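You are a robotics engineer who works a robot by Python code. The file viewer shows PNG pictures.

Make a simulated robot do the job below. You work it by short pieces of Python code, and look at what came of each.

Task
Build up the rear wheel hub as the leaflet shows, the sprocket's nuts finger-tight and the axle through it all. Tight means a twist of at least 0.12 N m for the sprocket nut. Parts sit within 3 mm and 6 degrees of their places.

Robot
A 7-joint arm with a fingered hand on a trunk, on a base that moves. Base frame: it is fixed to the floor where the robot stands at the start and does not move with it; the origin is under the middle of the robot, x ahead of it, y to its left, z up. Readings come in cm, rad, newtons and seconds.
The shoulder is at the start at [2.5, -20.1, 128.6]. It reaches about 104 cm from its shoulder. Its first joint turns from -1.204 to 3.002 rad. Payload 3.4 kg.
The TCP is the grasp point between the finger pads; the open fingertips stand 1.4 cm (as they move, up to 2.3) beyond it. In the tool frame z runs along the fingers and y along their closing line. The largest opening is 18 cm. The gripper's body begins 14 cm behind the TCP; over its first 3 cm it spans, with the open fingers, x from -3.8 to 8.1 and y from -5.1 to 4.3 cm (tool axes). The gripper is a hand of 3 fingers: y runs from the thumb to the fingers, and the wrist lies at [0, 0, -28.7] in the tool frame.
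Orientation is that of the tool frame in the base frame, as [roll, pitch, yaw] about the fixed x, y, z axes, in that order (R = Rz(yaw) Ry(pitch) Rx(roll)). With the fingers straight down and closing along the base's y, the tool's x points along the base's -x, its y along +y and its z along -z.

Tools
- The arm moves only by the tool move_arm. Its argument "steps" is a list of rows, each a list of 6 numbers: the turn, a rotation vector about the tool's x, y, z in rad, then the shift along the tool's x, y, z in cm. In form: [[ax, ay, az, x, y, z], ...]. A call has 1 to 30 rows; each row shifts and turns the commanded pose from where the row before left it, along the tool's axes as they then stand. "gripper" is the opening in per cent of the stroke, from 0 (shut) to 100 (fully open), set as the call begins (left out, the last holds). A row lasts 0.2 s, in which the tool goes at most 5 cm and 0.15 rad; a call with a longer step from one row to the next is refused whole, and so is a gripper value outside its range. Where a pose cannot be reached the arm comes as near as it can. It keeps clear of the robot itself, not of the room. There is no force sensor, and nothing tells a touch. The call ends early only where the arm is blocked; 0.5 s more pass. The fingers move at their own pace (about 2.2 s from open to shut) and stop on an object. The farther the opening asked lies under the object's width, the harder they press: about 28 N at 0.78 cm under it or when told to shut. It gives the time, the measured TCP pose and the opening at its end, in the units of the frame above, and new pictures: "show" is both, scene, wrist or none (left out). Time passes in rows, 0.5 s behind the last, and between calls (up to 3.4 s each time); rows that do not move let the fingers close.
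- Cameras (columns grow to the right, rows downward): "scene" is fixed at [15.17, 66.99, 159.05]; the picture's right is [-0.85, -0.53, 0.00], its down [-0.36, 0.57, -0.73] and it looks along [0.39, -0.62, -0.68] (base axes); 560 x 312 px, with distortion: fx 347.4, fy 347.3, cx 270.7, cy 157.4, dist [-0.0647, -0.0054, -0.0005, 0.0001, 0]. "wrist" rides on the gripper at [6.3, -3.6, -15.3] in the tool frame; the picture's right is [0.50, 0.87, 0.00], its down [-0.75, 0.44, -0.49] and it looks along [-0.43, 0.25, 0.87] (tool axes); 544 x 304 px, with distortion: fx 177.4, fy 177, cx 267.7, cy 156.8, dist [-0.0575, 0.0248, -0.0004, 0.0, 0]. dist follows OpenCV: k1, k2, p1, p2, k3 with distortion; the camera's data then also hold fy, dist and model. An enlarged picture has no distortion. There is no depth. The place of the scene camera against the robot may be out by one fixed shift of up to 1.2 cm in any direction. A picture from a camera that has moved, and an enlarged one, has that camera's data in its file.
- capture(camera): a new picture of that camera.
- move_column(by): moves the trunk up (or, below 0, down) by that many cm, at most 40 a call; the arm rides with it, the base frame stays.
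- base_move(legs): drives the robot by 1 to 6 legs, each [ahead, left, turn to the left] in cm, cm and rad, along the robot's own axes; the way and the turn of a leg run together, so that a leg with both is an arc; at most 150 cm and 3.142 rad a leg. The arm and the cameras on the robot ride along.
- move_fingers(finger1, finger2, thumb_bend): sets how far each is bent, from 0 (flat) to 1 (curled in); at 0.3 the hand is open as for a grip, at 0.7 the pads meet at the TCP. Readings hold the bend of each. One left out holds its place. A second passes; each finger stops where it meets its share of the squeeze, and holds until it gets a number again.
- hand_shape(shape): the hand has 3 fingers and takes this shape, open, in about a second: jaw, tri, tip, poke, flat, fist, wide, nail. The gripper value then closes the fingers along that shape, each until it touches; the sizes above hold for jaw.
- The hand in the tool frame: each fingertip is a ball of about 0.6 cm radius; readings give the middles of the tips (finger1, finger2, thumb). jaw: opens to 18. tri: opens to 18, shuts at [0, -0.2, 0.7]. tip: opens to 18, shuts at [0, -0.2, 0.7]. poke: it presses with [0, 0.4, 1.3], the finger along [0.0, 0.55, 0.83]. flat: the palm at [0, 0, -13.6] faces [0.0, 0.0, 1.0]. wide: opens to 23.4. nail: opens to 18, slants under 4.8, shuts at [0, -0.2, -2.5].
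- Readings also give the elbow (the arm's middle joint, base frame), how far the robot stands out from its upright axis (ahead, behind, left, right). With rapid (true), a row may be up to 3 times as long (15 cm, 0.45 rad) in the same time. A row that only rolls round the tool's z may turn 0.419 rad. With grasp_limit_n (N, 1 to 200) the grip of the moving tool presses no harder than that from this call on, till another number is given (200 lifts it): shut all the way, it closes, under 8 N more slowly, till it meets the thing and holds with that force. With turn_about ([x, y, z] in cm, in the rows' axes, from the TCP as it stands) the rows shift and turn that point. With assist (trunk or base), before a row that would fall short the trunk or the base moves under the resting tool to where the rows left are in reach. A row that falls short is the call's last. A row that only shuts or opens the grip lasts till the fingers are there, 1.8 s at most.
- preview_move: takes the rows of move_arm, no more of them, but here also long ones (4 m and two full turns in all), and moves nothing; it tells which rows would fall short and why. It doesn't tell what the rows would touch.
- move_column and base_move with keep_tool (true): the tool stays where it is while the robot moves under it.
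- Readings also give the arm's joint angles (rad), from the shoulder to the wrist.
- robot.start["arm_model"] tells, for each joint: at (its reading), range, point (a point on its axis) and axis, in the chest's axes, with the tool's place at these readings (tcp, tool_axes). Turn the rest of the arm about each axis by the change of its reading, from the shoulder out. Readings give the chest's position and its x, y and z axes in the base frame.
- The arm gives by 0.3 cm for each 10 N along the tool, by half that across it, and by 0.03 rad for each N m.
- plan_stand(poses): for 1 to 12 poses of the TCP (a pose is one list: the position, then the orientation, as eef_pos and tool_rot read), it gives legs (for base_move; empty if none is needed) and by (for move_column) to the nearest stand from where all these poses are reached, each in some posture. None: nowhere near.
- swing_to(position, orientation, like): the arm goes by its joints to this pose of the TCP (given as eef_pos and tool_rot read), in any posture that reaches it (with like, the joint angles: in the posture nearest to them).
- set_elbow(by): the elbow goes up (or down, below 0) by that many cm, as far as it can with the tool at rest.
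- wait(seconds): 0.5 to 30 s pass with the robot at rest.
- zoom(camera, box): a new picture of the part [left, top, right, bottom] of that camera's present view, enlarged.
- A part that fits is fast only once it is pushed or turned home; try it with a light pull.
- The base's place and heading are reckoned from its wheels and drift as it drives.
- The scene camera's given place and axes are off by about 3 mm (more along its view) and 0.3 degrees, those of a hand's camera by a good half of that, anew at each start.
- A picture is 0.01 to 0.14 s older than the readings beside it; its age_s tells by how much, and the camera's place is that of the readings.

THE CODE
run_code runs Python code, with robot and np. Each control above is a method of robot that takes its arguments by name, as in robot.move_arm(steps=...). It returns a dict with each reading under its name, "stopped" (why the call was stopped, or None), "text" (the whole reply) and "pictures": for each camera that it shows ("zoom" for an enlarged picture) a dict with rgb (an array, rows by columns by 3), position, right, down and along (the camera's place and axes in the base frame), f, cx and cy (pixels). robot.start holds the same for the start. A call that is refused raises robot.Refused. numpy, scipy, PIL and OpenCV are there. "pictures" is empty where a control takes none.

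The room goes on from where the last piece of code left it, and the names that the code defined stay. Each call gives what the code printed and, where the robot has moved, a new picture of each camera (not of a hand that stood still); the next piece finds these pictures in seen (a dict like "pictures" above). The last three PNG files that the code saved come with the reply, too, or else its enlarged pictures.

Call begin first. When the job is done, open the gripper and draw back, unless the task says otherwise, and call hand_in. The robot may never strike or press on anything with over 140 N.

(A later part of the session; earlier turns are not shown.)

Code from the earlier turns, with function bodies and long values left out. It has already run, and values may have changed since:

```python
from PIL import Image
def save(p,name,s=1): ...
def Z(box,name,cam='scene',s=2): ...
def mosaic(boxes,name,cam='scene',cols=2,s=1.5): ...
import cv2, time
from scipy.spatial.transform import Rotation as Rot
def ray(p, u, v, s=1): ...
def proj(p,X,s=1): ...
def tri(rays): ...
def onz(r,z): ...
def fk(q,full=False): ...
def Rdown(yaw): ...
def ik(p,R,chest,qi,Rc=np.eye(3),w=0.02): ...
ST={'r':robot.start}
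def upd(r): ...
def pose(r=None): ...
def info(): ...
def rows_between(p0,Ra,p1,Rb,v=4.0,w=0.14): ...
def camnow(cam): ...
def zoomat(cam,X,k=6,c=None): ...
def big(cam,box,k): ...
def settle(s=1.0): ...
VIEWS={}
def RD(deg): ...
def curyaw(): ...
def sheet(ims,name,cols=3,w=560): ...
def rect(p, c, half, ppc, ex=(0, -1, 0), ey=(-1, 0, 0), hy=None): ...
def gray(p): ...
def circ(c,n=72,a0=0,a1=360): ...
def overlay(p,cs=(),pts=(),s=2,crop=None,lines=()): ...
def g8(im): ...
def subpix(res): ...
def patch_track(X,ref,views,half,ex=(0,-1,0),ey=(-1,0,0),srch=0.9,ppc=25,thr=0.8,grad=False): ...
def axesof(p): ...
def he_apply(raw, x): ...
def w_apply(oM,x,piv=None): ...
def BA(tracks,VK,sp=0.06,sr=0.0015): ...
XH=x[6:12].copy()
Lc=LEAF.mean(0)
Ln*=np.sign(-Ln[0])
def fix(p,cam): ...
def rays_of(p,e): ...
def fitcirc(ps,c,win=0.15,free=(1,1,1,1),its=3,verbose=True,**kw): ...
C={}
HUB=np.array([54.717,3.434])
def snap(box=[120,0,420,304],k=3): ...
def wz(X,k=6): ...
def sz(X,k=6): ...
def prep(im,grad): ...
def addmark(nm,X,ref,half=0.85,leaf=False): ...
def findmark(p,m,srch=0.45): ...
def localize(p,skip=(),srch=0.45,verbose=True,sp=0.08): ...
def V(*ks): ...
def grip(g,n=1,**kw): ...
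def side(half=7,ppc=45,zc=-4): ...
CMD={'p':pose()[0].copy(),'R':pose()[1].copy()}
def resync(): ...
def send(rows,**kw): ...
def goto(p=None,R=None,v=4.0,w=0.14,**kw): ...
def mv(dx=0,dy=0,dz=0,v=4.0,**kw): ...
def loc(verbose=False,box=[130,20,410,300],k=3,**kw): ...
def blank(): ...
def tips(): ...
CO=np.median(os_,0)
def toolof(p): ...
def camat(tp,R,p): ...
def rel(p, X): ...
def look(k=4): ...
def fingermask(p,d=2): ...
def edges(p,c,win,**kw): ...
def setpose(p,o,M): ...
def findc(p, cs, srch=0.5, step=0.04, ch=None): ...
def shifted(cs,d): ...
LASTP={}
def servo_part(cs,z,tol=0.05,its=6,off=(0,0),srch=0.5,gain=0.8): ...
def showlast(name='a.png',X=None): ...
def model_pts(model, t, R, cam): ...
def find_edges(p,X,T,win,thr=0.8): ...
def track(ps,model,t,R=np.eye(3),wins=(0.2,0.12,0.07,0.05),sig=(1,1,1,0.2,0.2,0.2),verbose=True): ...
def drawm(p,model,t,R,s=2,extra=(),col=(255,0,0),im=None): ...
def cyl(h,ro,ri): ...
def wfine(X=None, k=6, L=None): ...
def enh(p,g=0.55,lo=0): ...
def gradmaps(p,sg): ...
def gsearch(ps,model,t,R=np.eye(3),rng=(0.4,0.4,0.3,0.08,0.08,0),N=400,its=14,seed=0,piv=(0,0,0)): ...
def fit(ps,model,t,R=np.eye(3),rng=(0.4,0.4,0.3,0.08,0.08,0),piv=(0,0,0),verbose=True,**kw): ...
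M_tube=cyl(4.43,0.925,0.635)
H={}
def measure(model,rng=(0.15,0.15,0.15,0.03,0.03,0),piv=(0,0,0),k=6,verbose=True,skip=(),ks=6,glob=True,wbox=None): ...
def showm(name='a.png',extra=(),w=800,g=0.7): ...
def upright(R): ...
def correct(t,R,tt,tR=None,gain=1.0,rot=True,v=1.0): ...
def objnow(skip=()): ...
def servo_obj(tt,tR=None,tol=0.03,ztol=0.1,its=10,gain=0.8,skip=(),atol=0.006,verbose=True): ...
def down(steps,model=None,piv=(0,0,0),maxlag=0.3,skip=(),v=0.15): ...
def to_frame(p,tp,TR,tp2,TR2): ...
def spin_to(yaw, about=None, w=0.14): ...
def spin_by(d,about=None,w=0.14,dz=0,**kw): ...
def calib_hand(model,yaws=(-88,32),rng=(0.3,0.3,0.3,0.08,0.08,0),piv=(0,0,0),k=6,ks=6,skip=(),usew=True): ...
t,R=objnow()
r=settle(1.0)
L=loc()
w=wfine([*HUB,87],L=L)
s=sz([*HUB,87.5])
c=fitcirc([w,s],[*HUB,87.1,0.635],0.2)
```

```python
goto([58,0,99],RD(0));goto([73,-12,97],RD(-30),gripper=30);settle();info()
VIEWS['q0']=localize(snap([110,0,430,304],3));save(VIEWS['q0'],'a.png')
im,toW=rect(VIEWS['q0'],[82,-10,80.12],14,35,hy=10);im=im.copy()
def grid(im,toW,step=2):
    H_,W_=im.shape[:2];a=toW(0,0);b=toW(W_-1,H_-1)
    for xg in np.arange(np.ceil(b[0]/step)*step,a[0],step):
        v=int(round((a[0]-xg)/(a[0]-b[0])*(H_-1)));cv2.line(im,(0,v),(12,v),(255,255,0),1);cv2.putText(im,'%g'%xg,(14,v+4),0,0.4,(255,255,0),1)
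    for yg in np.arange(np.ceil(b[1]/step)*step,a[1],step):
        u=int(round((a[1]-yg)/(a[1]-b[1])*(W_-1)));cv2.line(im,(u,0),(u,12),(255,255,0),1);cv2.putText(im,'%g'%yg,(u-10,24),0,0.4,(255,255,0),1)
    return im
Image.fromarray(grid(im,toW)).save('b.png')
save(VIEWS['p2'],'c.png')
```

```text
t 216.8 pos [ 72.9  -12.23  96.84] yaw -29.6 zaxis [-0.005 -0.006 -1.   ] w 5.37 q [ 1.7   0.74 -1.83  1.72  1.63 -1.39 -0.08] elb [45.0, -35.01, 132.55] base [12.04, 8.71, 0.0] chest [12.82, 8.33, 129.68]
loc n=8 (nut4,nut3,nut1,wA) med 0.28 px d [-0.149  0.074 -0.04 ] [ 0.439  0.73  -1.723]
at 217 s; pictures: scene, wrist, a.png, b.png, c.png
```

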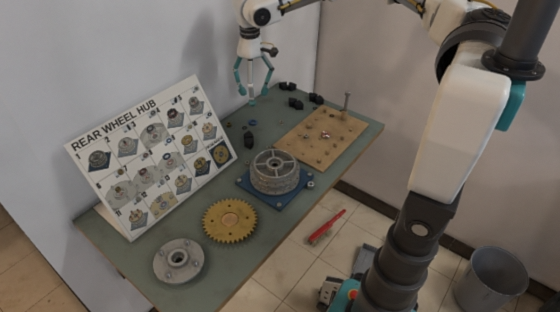

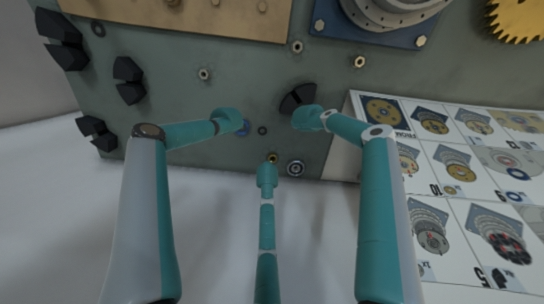

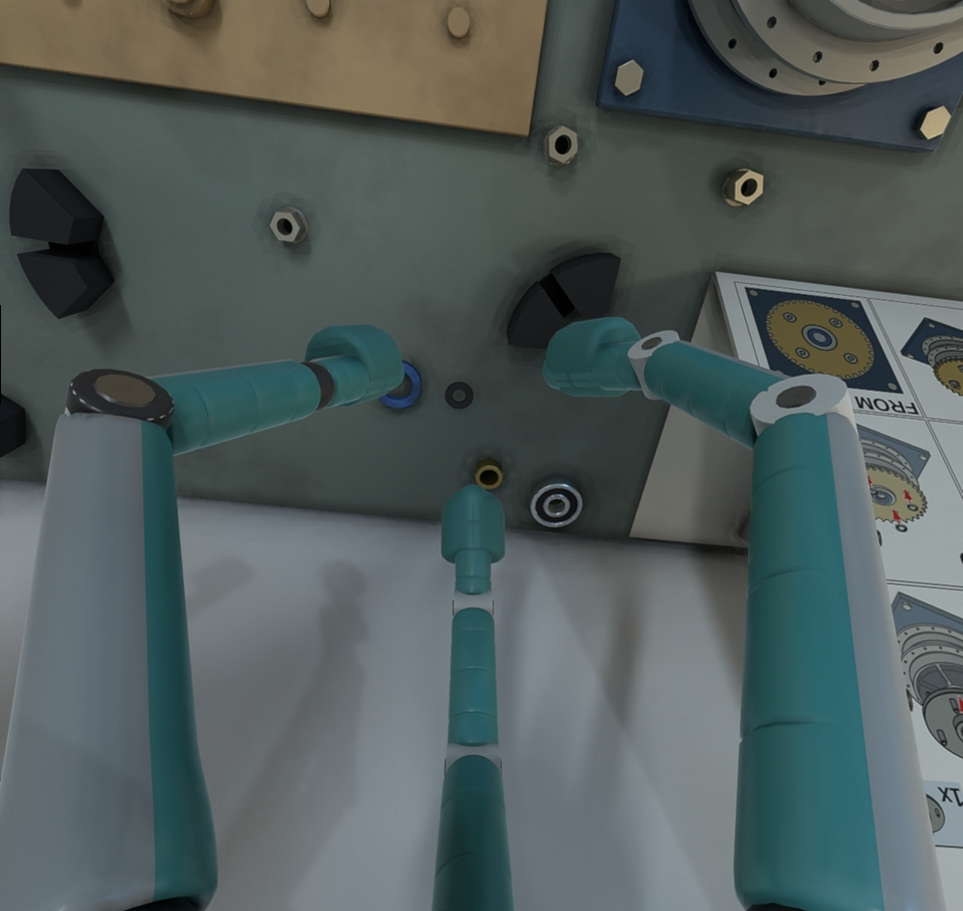

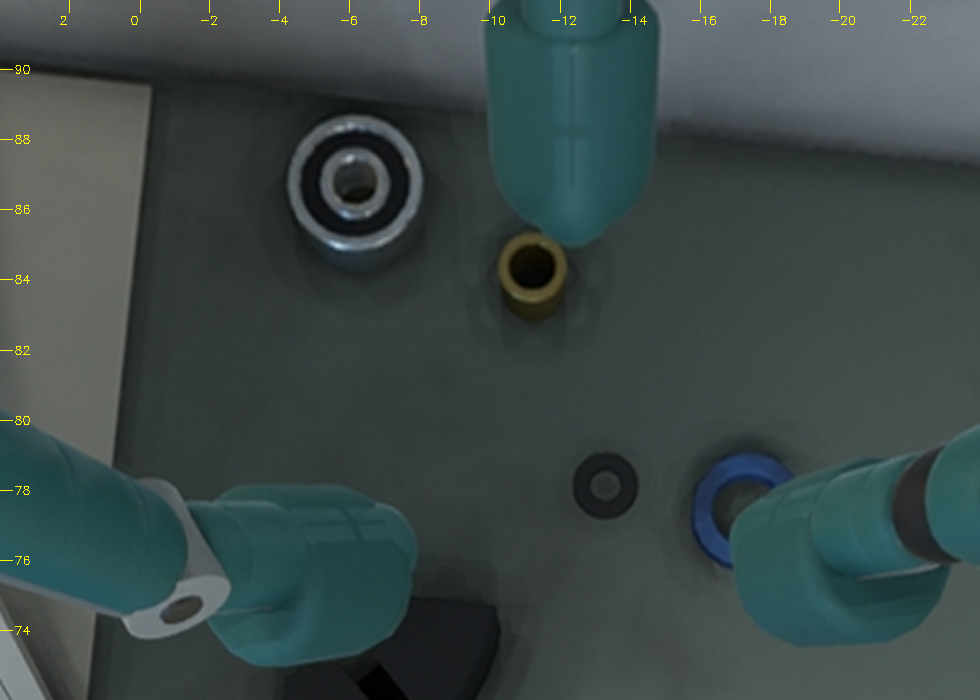

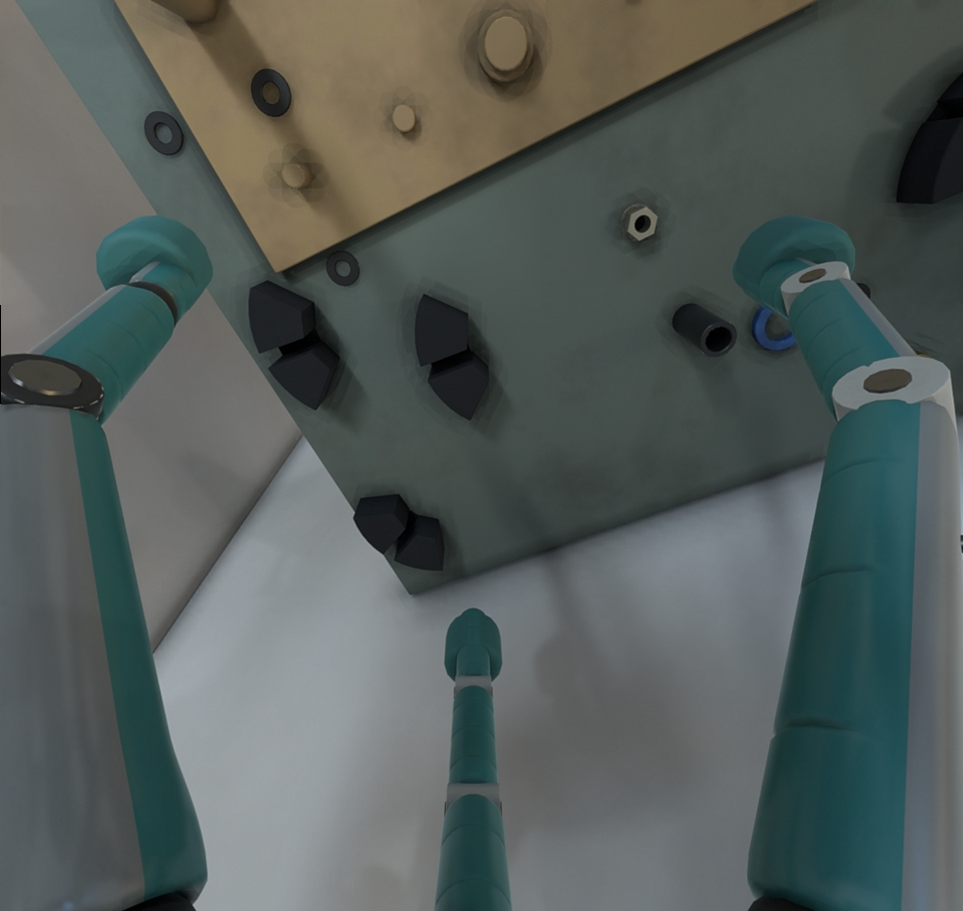

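```python
def flat(r): 
    o,d=r;d=d*[1,1,0];return o*[1,1,0],d/np.linalg.norm(d)
for a in [(302,437),(153,652)]:
    for b in [(1298,12),(1290,125)]:
        A=flat(ray(VIEWS['p2'],*a));B=flat(ray(VIEWS['s'],*b))
        s_=np.linalg.lstsq(np.stack([A[1],-B[1]],1),B[0]-A[0],rcond=None)[0];X=A[0]+s_[0]*A[1];print(X)
e1=onz(ray(VIEWS['q0'],630,538),80.12);e2=onz(ray(VIEWS['p2'],411,595),80.12);print(e1,e2)
TY=(e1-e2)/np.linalg.norm(e1-e2);TX=np.array([TY[1],-TY[0],0]);print(TX,np.degrees(np.arctan2(TX[1],TX[0])))
print('corner behind edge',(X-e1)@TX,'bearing',(np.r_[85.96,-6.38,80]-e1)@TX,(np.r_[85.96,-6.38,80]-e1)@TY,'brass',(np.r_[83.66,-11.26,80]-e1)@TX)
# leaflet's top right corner
o,d=ray(VIEWS['s'],708,33);Xc=o+d*((Lc-o)@Ln)/(d@Ln);print(Xc,(Xc-e1)@TX,(Xc-e1)@TY)
upd(robot.hand_shape(shape='poke'));settle(1);print(ST['r']['fingertips'],ST['r']['bend'],ST['r']['width'])
sheet([sz(pose()[0]+[0,0,5],3),look(2)],'a.png',2,800)
```

```text
[ 79.691 -73.769   0.   ]
[ 81.406 -78.083   0.   ]
[ 79.139 -72.558   0.   ]
[ 80.785 -76.714   0.   ]
[89.717 -0.201 80.12 ] [ 84.387 -48.303  80.12 ]
[ 0.994 -0.11   0.   ] -6.3225394921329325
corner behind edge -0.45136981907716534 bearing -3.05381425133576 -6.554895241590822 brass -4.802413446714968
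[ 84.982  -0.081 106.519] -4.71956002876339 -0.40213454127517434
[[1.42, 0.78, -4.8], [-1.4, 0.83, -4.72], [-0.03, 0.0, 0.81]] [0.74, 0.74, 0.7] 0.0
at 219 s; pictures: scene, wrist, a.png
```

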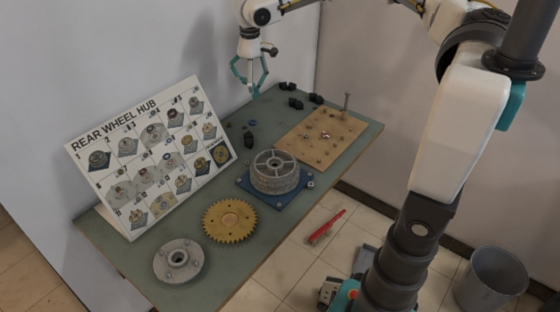

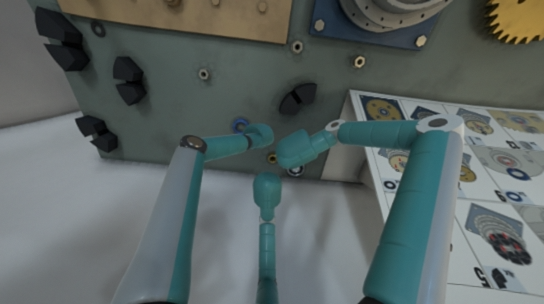

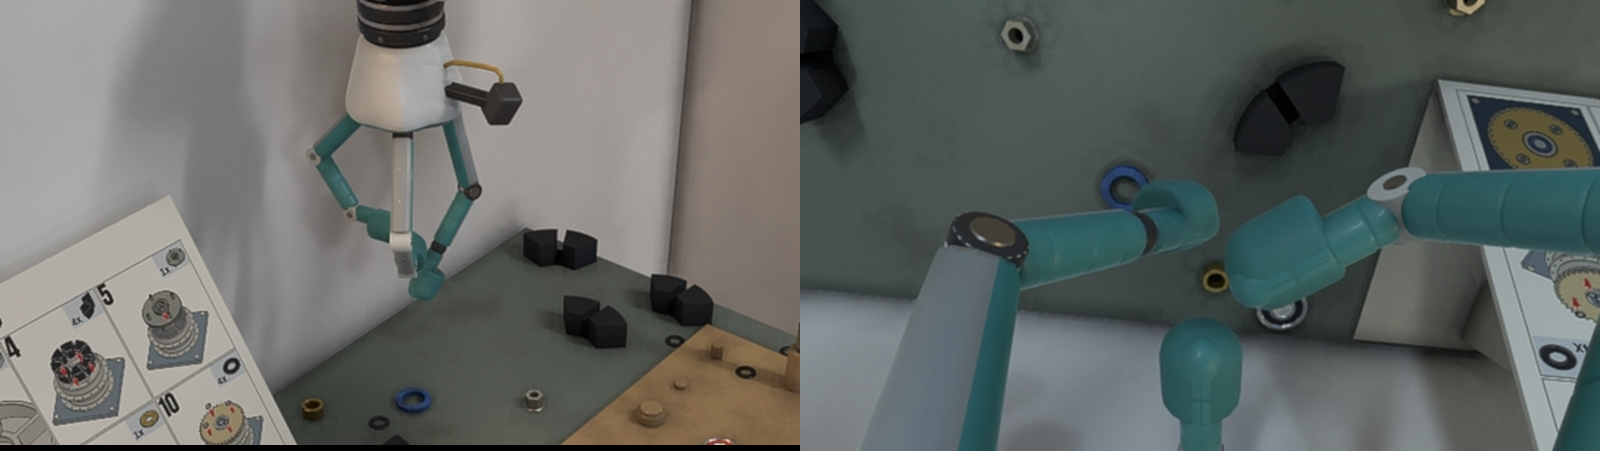

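```python
FD=np.array([[np.cos(np.radians(a)),np.sin(np.radians(a))] for a in (30,150,270)])
def handpts(tp_):
    out=[]
    for d,tip in zip(FD,tp_):
        r,z=np.dot(tip[:2],d),tip[2];B=np.array([2.83,-14.65]);Tt=np.array([r,z]);D=np.linalg.norm(Tt-B);l1,l2=8.2,9.0 if z>-4 else 8.3
        a=(l1*l1-l2*l2+D*D)/(2*D);h=np.sqrt(max(0,l1*l1-a*a));u=(Tt-B)/D;K=B+a*u+h*np.array([u[1],-u[0]])
        for s in np.linspace(0,1,8): q=B+(K-B)*s;out.append([*(d*q[0]),q[1],0.9])
        for s in np.linspace(0,1,16): q=K+(Tt-K)*s;out.append([*(d*q[0]),q[1],0.8 if s<0.1 else 0.62 if z>-4 else 1.5])
    for z in (-16,-18): out.append([0,0,z,5.2])
    for z in (-21,-24): out.append([0,0,z,4.6])
    out+= [[0,0,-28.7,7.0],[0,0,-33,7.0],[6.5,-3.7,-16,2.2]]
    return np.array(out)
def jawtips(w): r=w/2+0.6;return np.c_[FD*r,[0.72]*3]
LEAF0=e1+TX*-20.0
def clear(p,R,tp_,obst=()):
    h=handpts(tp_);X=h[:,:3]@R.T+p;rad=h[:,3]
    wall=(-(X-e1)@TX-rad).min()
    a=(X-e1)@TX;b=(X-e1)@TY+0.45;front=(X-Lc)@Ln
    dl=np.sqrt(np.maximum(-b,0)**2+np.maximum(np.maximum(front,X[:,2]-106.8),0)**2+np.maximum(b-43,0)**2)-rad
    o={'wall':round(wall,2),'leaf':round(dl.min(),2),'table':round((X[:,2]-rad).min()-80.12,2)}
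    for nm,(x_,y_,zt,r_) in dict(obst).items():
        o[nm]=round((np.hypot(np.maximum(np.hypot(X[:,0]-x_,X[:,1]-y_)-r_,0),np.maximum(X[:,2]-zt,0))-rad).min(),2)
    return {k:float(v) for k,v in o.items()}
PT_=np.array([[1.42,0.8,-4.75],[-1.4,0.8,-4.75],[0,0,0.8]])
def lean(yaw,az,tilt):
    ax=np.array([-np.sin(np.radians(az)),np.cos(np.radians(az)),0]);return Rot.from_rotvec(ax*np.radians(tilt)).as_matrix()@RD(yaw)
OB={'brass':(83.66,-11.26,81.35,0.95),'d4a':(73.3,-8.8,82.8,2.3),'d4b':(70.8,-5.7,82.8,2.3)}
BB=np.array([85.96,-6.38,81.33])
for yaw in (110,125,140,-20,-35,-50):
  for az,tilt in ((210,25),(215,32)):
    R=lean(yaw,az,tilt);o=[]
    for X in (BB+[0,0,0.3],np.array([80.5,-5.8,81.63])):
        o.append(clear(X-R@PT_[2],R,PT_,OB))
    print(yaw,az,tilt,o)
im,toW=rect(VIEWS['p0'],[74,-8,82.8],8,50);Image.fromarray(grid(enh({'rgb':im})['rgb'].copy(),toW,1)).save('a.png')
```

```text
110 210 25 [{'wall': 0.57, 'leaf': 2.44, 'table': 0.89, 'brass': 3.51, 'd4a': 5.62, 'd4b': 5.89}, {'wall': 6.06, 'leaf': 3.17, 'table': 0.89, 'brass': 4.75, 'd4a': 2.84, 'd4b': 3.49}]
110 215 32 [{'wall': 1.27, 'leaf': 3.3, 'table': 0.89, 'brass': 2.94, 'd4a': 4.74, 'd4b': 5.03}, {'wall': 6.76, 'leaf': 4.0, 'table': 0.89, 'brass': 4.73, 'd4a': 2.24, 'd4b': 2.94}]
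125 210 25 [{'wall': -0.18, 'leaf': 4.1, 'table': 0.89, 'brass': 3.66, 'd4a': 4.26, 'd4b': 4.51}, {'wall': 5.32, 'leaf': 4.13, 'table': 0.89, 'brass': 4.75, 'd4a': 2.6, 'd4b': 2.91}]
125 215 32 [{'wall': 0.89, 'leaf': 4.94, 'table': 0.89, 'brass': 3.11, 'd4a': 3.3, 'd4b': 3.61}, {'wall': 6.38, 'leaf': 5.1, 'table': 0.89, 'brass': 4.75, 'd4a': 1.99, 'd4b': 2.32}]
140 210 25 [{'wall': -0.46, 'leaf': 3.24, 'table': 0.89, 'brass': 3.83, 'd4a': 3.17, 'd4b': 3.74}, {'wall': 5.03, 'leaf': 3.26, 'table': 0.89, 'brass': 4.75, 'd4a': 2.22, 'd4b': 2.51}]
140 215 32 [{'wall': 0.68, 'leaf': 4.21, 'table': 0.89, 'brass': 3.33, 'd4a': 2.18, 'd4b': 2.81}, {'wall': 6.17, 'leaf': 4.23, 'table': 0.89, 'brass': 4.75, 'd4a': 1.6, 'd4b': 1.84}]
-20 210 25 [{'wall': -2.3, 'leaf': 1.44, 'table': 0.89, 'brass': 2.23, 'd4a': 6.44, 'd4b': 7.01}, {'wall': 3.19, 'leaf': 2.21, 'table': 0.89, 'brass': 4.43, 'd4a': 2.53, 'd4b': 3.95}]
-20 215 32 [{'wall': -1.46, 'leaf': 2.37, 'table': 0.89, 'brass': 1.78, 'd4a': 5.64, 'd4b': 6.19}, {'wall': 4.03, 'leaf': 3.15, 'table': 0.89, 'brass': 4.35, 'd4a': 2.08, 'd4b': 3.41}]
-35 210 25 [{'wall': -2.73, 'leaf': 0.21, 'table': 0.89, 'brass': 2.24, 'd4a': 5.95, 'd4b': 8.56}, {'wall': 2.76, 'leaf': 0.84, 'table': 0.89, 'brass': 4.62, 'd4a': 1.9, 'd4b': 4.57}]
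-35 215 32 [{'wall': -1.94, 'leaf': 1.29, 'table': 0.89, 'brass': 1.8, 'd4a': 5.39, 'd4b': 7.85}, {'wall': 3.55, 'leaf': 1.95, 'table': 0.89, 'brass': 4.57, 'd4a': 1.36, 'd4b': 4.08}]
-50 210 25 [{'wall': -2.6, 'leaf': -0.59, 'table': 0.89, 'brass': 2.43, 'd4a': 4.9, 'd4b': 7.98}, {'wall': 2.89, 'leaf': -0.33, 'table': 0.89, 'brass': 4.74, 'd4a': 1.47, 'd4b': 3.94}]
-50 215 32 [{'wall': -1.89, 'leaf': 0.59, 'table': 0.89, 'brass': 2.01, 'd4a': 4.26, 'd4b': 7.63}, {'wall': 3.6, 'leaf': 0.94, 'table': 0.89, 'brass': 4.71, 'd4a': 0.87, 'd4b': 3.63}]
at 219 s; pictures: a.png
```

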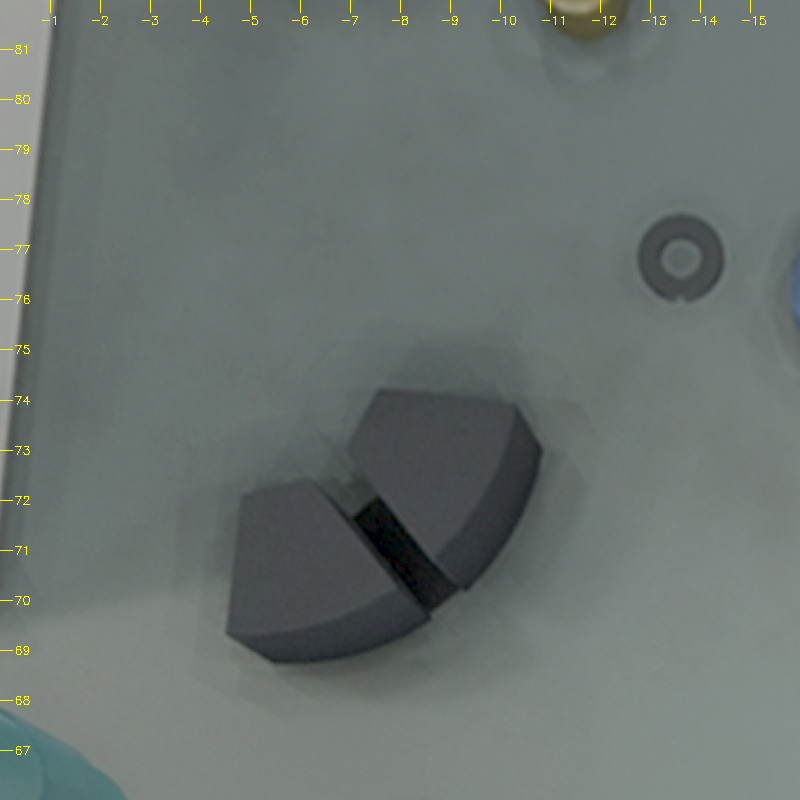

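```python
Rp=lean(107,210,35)
print(clear(BB+[0,0,0.3]-Rp@PT_[2],Rp,PT_,OB))
goto([70,-15,95],RD(20));goto([70,-15,95],RD(107))
print(robot.preview_move(steps=rows_between(CMD['p'],CMD['R'],BB+[0,0,0.3]-Rp@PT_[2],Rp))['text'])
goto([76,-11,92],Rp);goto(BB+[-3,-1,4]-Rp@PT_[2],Rp,v=2);settle();info()
bb=[np.r_[BB,1.85],np.r_[BB,0.6],np.r_[BB,1.5]]
p=look(3);d,s=findc(p,bb,0.5);print(d,s)
sheet([overlay(p,shifted(bb,d)),sz(pose()[0]+[-5,0,8],3)],'a.png',2,800)
```

```text
{'wall': 1.8, 'leaf': 2.83, 'table': 0.89, 'brass': 2.78, 'd4a': 4.48, 'd4b': 4.59}
every row is in reach
fingertips at the last pose, as now bent (base frame): [[83.1, -9.6, 85.4], [82.2, -7.0, 85.8], [86.0, -6.6, 81.5]]
t 228.5 pos [82.67 -7.85 85.85] yaw 109.6 zaxis [ 0.491  0.286 -0.823] w 0.0 q [ 1.32  0.84 -1.78  1.73  0.92 -0.68 -2.25] elb [40.89, -37.97, 121.06] base [12.04, 8.71, 0.0] chest [12.77, 8.34, 129.24]
[ 0.09 -0.04] 2.1269594196866097
at 228 s; pictures: scene, wrist, a.png
```

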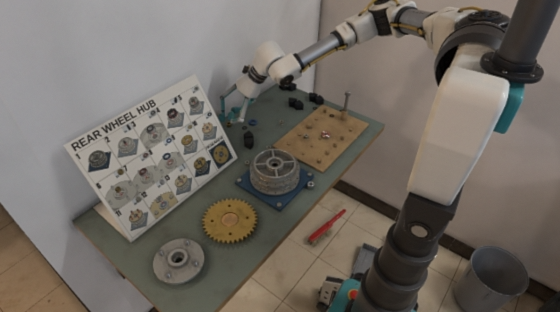

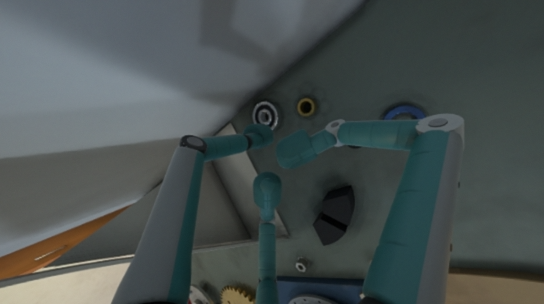

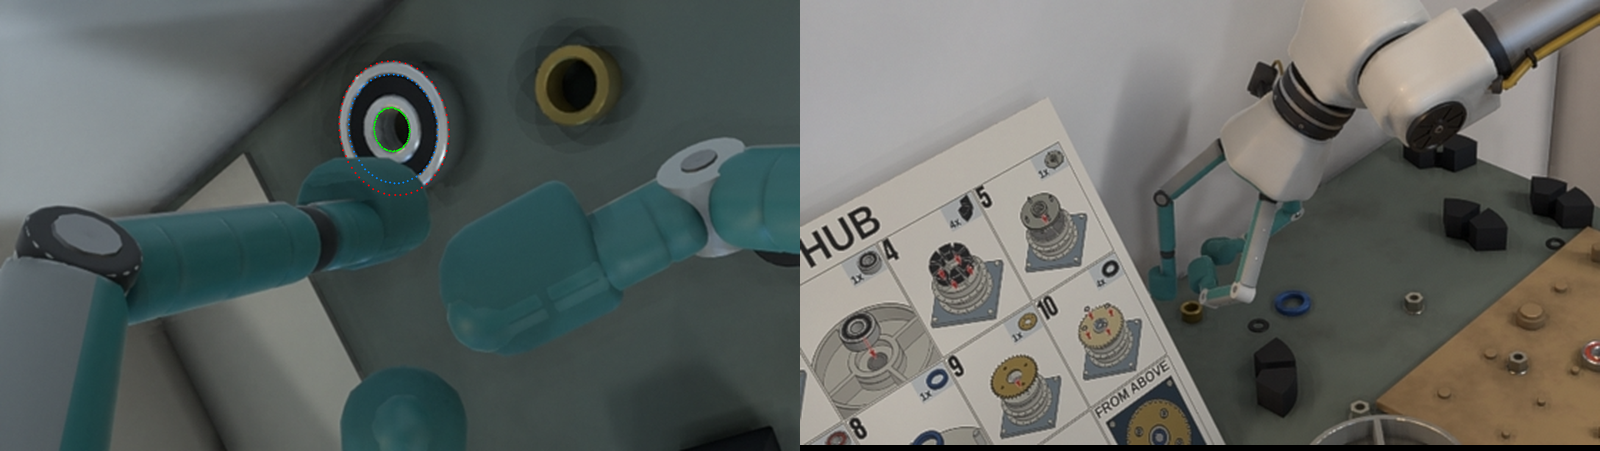

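```python
TB=np.array([0,0.04,0.8])
def tip_err(cs,dz,k=3):
    settle(0.6);p=look(k);d,s=findc(p,cs,0.5);tp,R=toolof(p);LASTP.update(p=p,cs=shifted(cs,d))
    e=np.r_[np.array(cs[0][:2])+d,cs[0][2]+dz]-(tp+R@TB);print('shift',d,'score %.2f'%s,'err',e);return e
goto(BB+[0,0,1.5]-Rp@TB,Rp,v=1.0)
for i in range(3):
    e=tip_err(bb,1.2)
    if np.linalg.norm(e[:2])<0.08: break
    mv(*e)
i1=overlay(LASTP['p'],LASTP['cs'])
mv(dz=e[2]-0.9,v=0.3);settle();print(pose()[0]-CMD['p'],tips()[2]);p=look(3);tp,R=toolof(p);print('ball',tp+R@TB)
i2=overlay(p,[])
mv(-2.0,0.2,0,v=0.4);settle();p=look(3);tp,R=toolof(p);print('ball',tp+R@TB);i3=overlay(p,[np.r_[(tp+R@TB)[:2],81.33,1.85]])
sheet([i1,i2,i3],'a.png',2,700)
```

```text
shift [ 0.15 -0.11] score 2.14 err [ 0.192  0.16  -0.202]
shift [0.045 0.025] score 2.06 err [ 0.032 -0.006 -0.007]
[-0.057 -0.169 -0.168] [-0.03  0.    0.81]
ball [86.072 -6.389 81.637]
ball [84.021 -6.21  81.646]
at 236 s; pictures: scene, wrist, a.png
```

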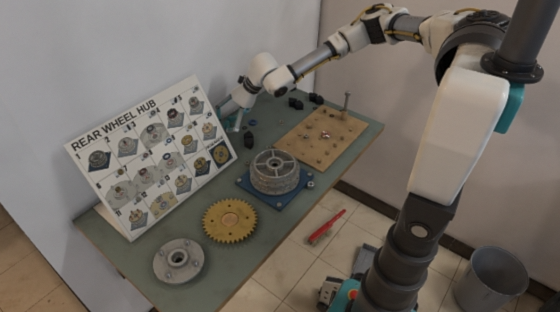

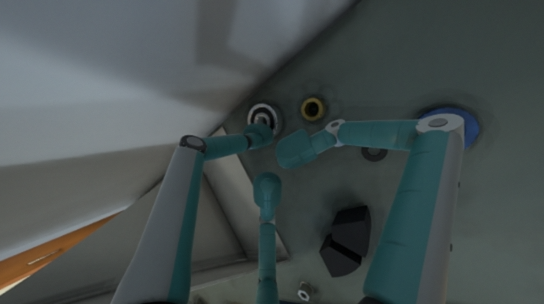

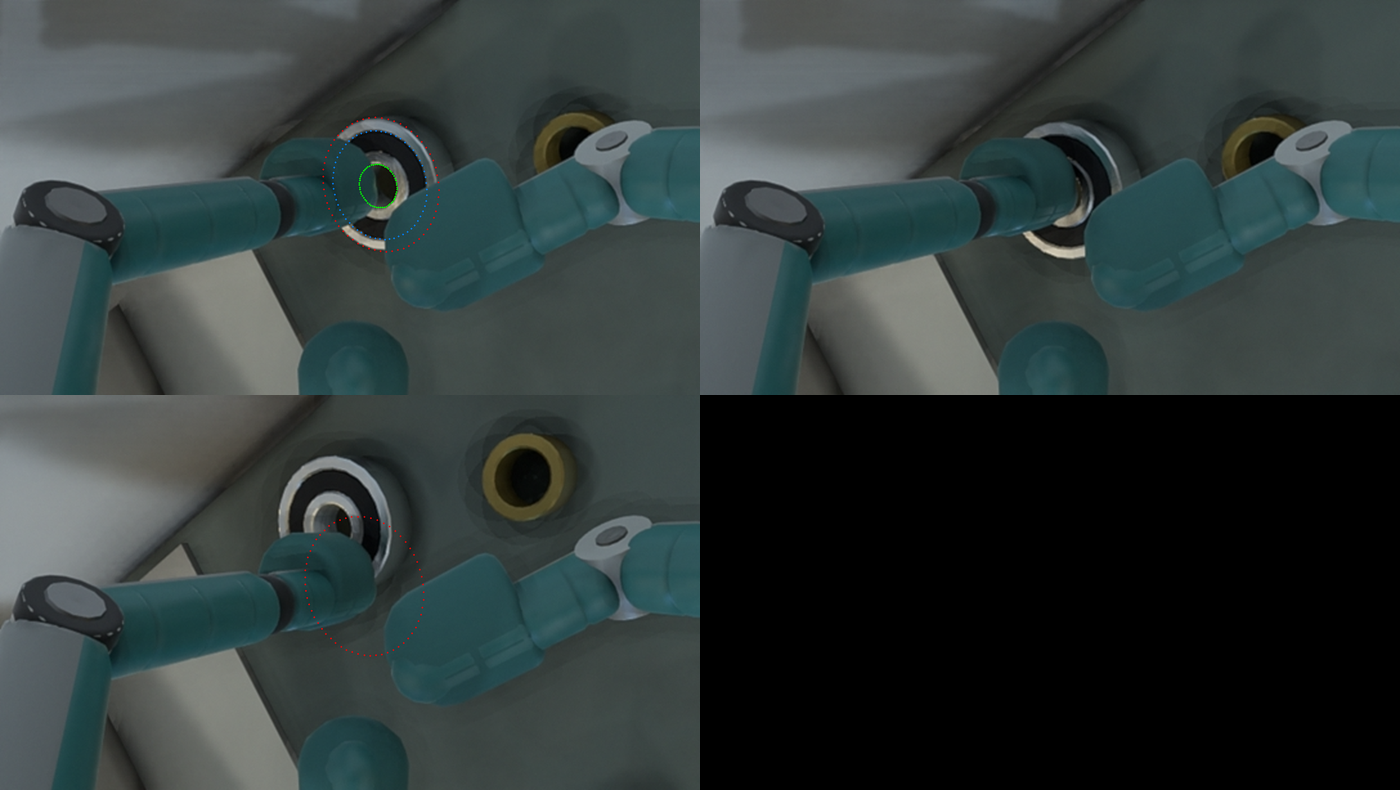

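```python
info();print(ST['r']['fingertips'])
p=look(5);tp,R=toolof(p);d,s=findc(p,bb,0.6);print(d,s)
M_bb=[('c',1.2,1.85,'all'),('c',1.2,0.6,'all'),('c',0.05,1.85,'near')]
t,Rb=fit([p],M_bb,np.r_[BB[:2]+d,80.13],rng=(0.4,0.4,0.6,0.001,0.001,0))
def ball(im,p,X,s=2,r=0.6):
    u,v=proj(p,X,s);cv2.circle(im,(int(u),int(v)),int(r*s*p['f']/((X-p['position'])@p['along'])),(255,255,0),1);return im
s=sz(tp+[0,0,2])
i1=drawm(p,M_bb,t,Rb);i2=overlay(s,[bb[0]])
for tt in tips(): ball(i1,p,tp+R@tt);ball(i2,s,tp+R@tt)
sheet([i1,i2],'a.png',1,1100)
```

```text
t 236.4 pos [83.75 -6.42 82.51] yaw 109.6 zaxis [ 0.493  0.286 -0.822] w 0.0 q [ 1.26  0.77 -1.78  1.62  0.88 -0.63 -2.24] elb [42.24, -35.6, 119.16] base [12.03, 8.71, 0.0] chest [12.76, 8.44, 129.17]
[[1.42, 0.78, -4.8], [-1.4, 0.83, -4.72], [-0.01, 0.02, 0.78]]
[-0.19  -0.075] 2.303463500588349
track t [85.961 -6.168 79.648] axis [-0.001 -0.001  1.   ] tilt 0.1 yaw -0.0 [(74, 55)]
at 236 s; pictures: a.png
```

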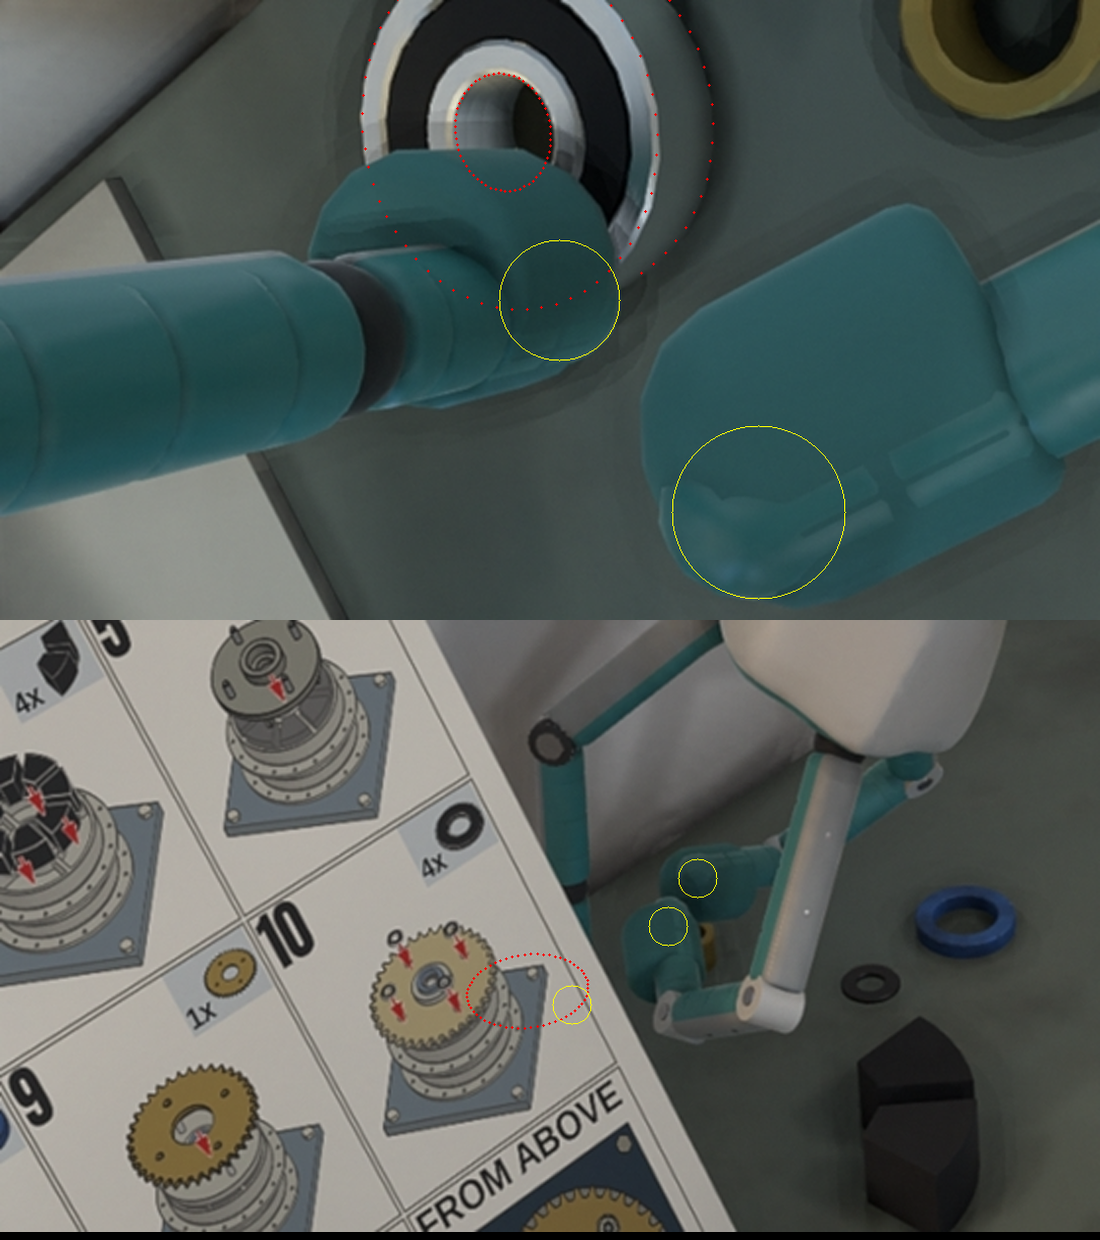

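```python
print(tp,pose()[0],CMD['p'],CO)
addmark('brass',C['brassO'][:3],VIEWS['p1'],1.1);addmark('seal',C['sealO'][:3],VIEWS['p1'],1.7);addmark('wA',C['wA'][:3],VIEWS['p1'],1.1)
for i in range(4):
    mv(dz=0.5 if i%2==0 else 0.3);settle();L=loc(True,box=[150,60,480,300]);print(toolof(L)[0]-CMD['p'],toolof(setpose(L,*he_apply(L['raw'],XH)))[0]-CMD['p'],pose()[0]-CMD['p'])
save(L,'a.png')
```

```text
[83.658 -6.431 82.325] [83.75 -6.42 82.51] [83.787 -6.241 82.398] [  6.118  -3.502 -15.33 ]
loc n=1 (brass) med 0.03 px d [-0.086  0.056  0.001] [ 0.013  0.022 -0.067]
[-0.134 -0.182 -0.098] [-0.048 -0.237 -0.099] [ 0.093 -0.209  0.062]
loc n=1 (brass) med 0.02 px d [-0.074 -0.022 -0.019] [ 0.008  0.02  -0.055]
[-0.156 -0.152 -0.006] [-0.082 -0.13   0.014] [ 0.083 -0.219 -0.128]
loc n=2 (nut4,brass) med 0.04 px d [-0.094 -0.084  0.058] [0.031 0.17  0.462]
[-0.214 -0.173  0.069] [-0.12  -0.09   0.012] [ 0.053 -0.129 -0.128]
loc n=2 (nut4,brass) med 1.97 px d [-0.19   0.021 -0.003] [-0.139 -0.124  0.922]
[-0.187 -0.062 -0.009] [ 0.003 -0.084 -0.006] [ 0.053 -0.259  0.032]
at 243 s; pictures: scene, wrist, a.png
```

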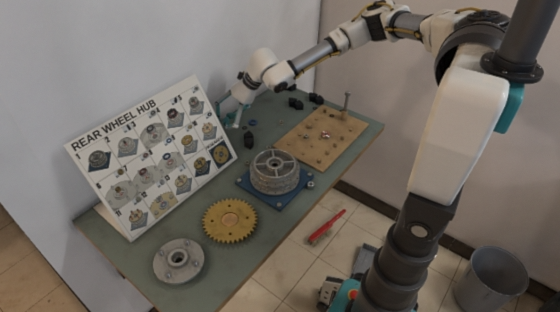

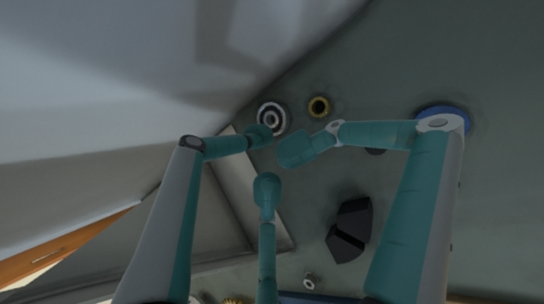

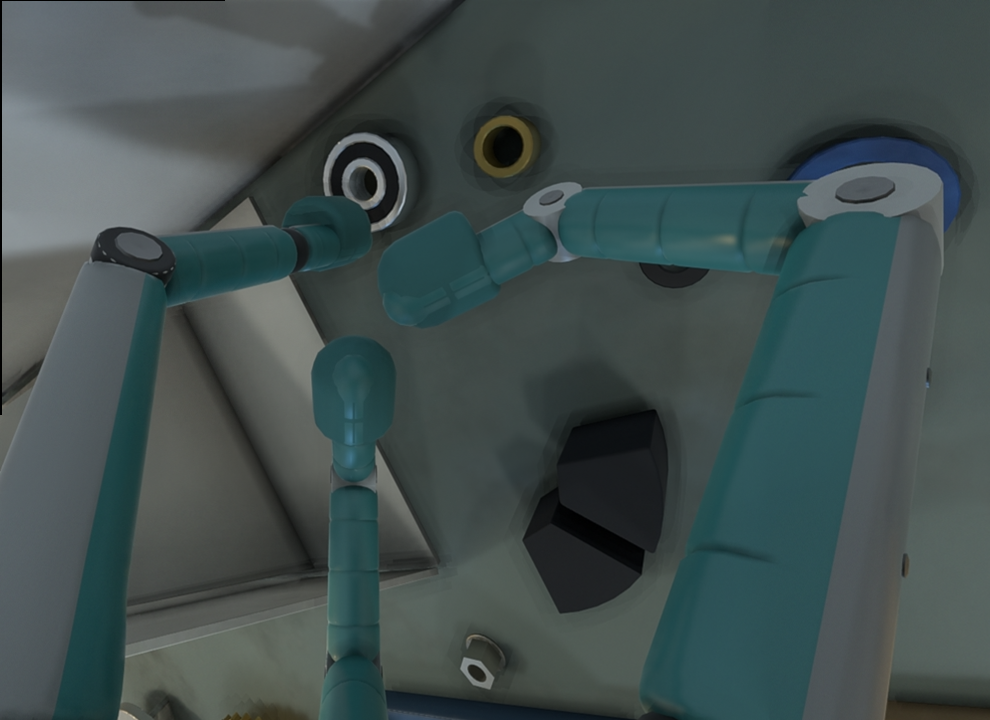

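```python
goto(BB+[0,0,1.5]-Rp@TB,Rp,v=1.0)
for i in range(4):
    e=tip_err(bb,1.2)
    if np.linalg.norm(e[:2])<0.06: break
    mv(e[0],e[1],0)
i1=overlay(LASTP['p'],LASTP['cs'])
zb=(CMD['p']+Rp@TB)[2];mv(dz=81.45-zb,v=0.3);settle();print(pose()[0]-CMD['p'],tips()[2]);p=look(3);tp,R=toolof(p);print('ball',tp+R@TB)
i2=overlay(p,[])
mv(-1.0,0.1,0,v=0.25);settle();print(pose()[0]-CMD['p'],tips()[2]);p=look(3);tp,R=toolof(p);print('ball',tp+R@TB);i3=overlay(p,[np.r_[(tp+R@TB)[:2],81.33,1.85]])
sheet([i1,i2,i3],'a.png',2,700)
```

```text
shift [-0.14 -0.05] score 2.22 err [ 0.04   0.011 -0.286]
[ 0.175 -0.179 -0.008] [0.   0.04 0.72]
ball [85.94  -6.539 81.396]
[ 0.215 -0.089  0.022] [-0.02 -0.01  0.79]
ball [84.956 -6.419 81.444]
at 249 s; pictures: scene, wrist, a.png
```

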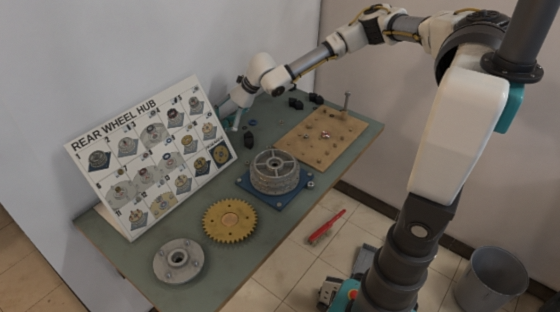

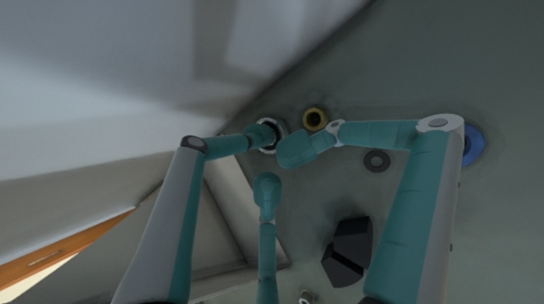

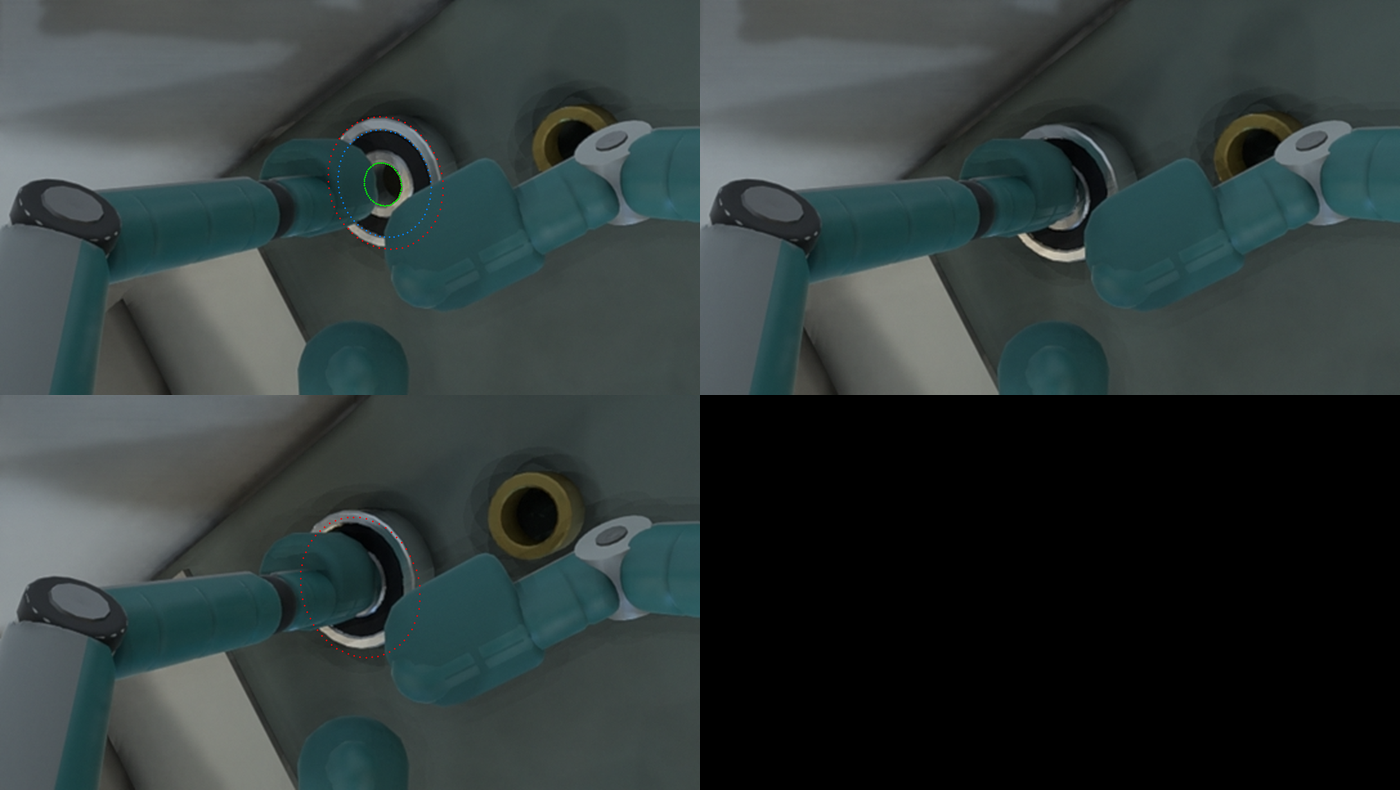

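```python
mv(-5.2,0.2,0,v=0.5);settle();i1=look(3)
mv(0.1,0,0.0,v=0.3);mv(dz=2.0,v=0.4);settle();i2=look(3)
goto([74,-10,92],v=2);goto([74,-10,92],RD(107));goto([74,-10,92],RD(-6))
r=upd(robot.hand_shape(shape='tri')) if False else None
goto([70,-12,95]);r=upd(robot.hand_shape(shape='tri'));print(r['fingertips'],r['width']);r=grip(30);r=settle();print(r['fingertips'],r['width'])
goto([78,-6.5,90],RD(-6));settle()
L=loc(True);bb0=[np.r_[80,-6.1,81.33,r_] for r_ in (1.84,1.5,0.6)];d,s=findc(L,bb0,0.9);print(d,s);bb2=shifted(bb0,d)
sheet([i1,i2,overlay(L,bb2,crop=(bb2[0][:3],300))],'a.png',2,700)
```

```text
[[7.85, 4.56, 0.87], [-7.88, 4.56, 0.82], [0.04, -9.51, 0.76]] 17.6
[[2.87, 1.63, 0.79], [-2.82, 1.65, 0.71], [0.03, -3.23, 0.68]] 5.37
loc n=5 (nut4,wA,brass,seal) med 0.15 px d [-0.1   -0.11   0.133] [-0.102  0.307 -0.038]
[-0.315 -0.275] 2.538182560044634
at 270 s; pictures: scene, wrist, a.png
```

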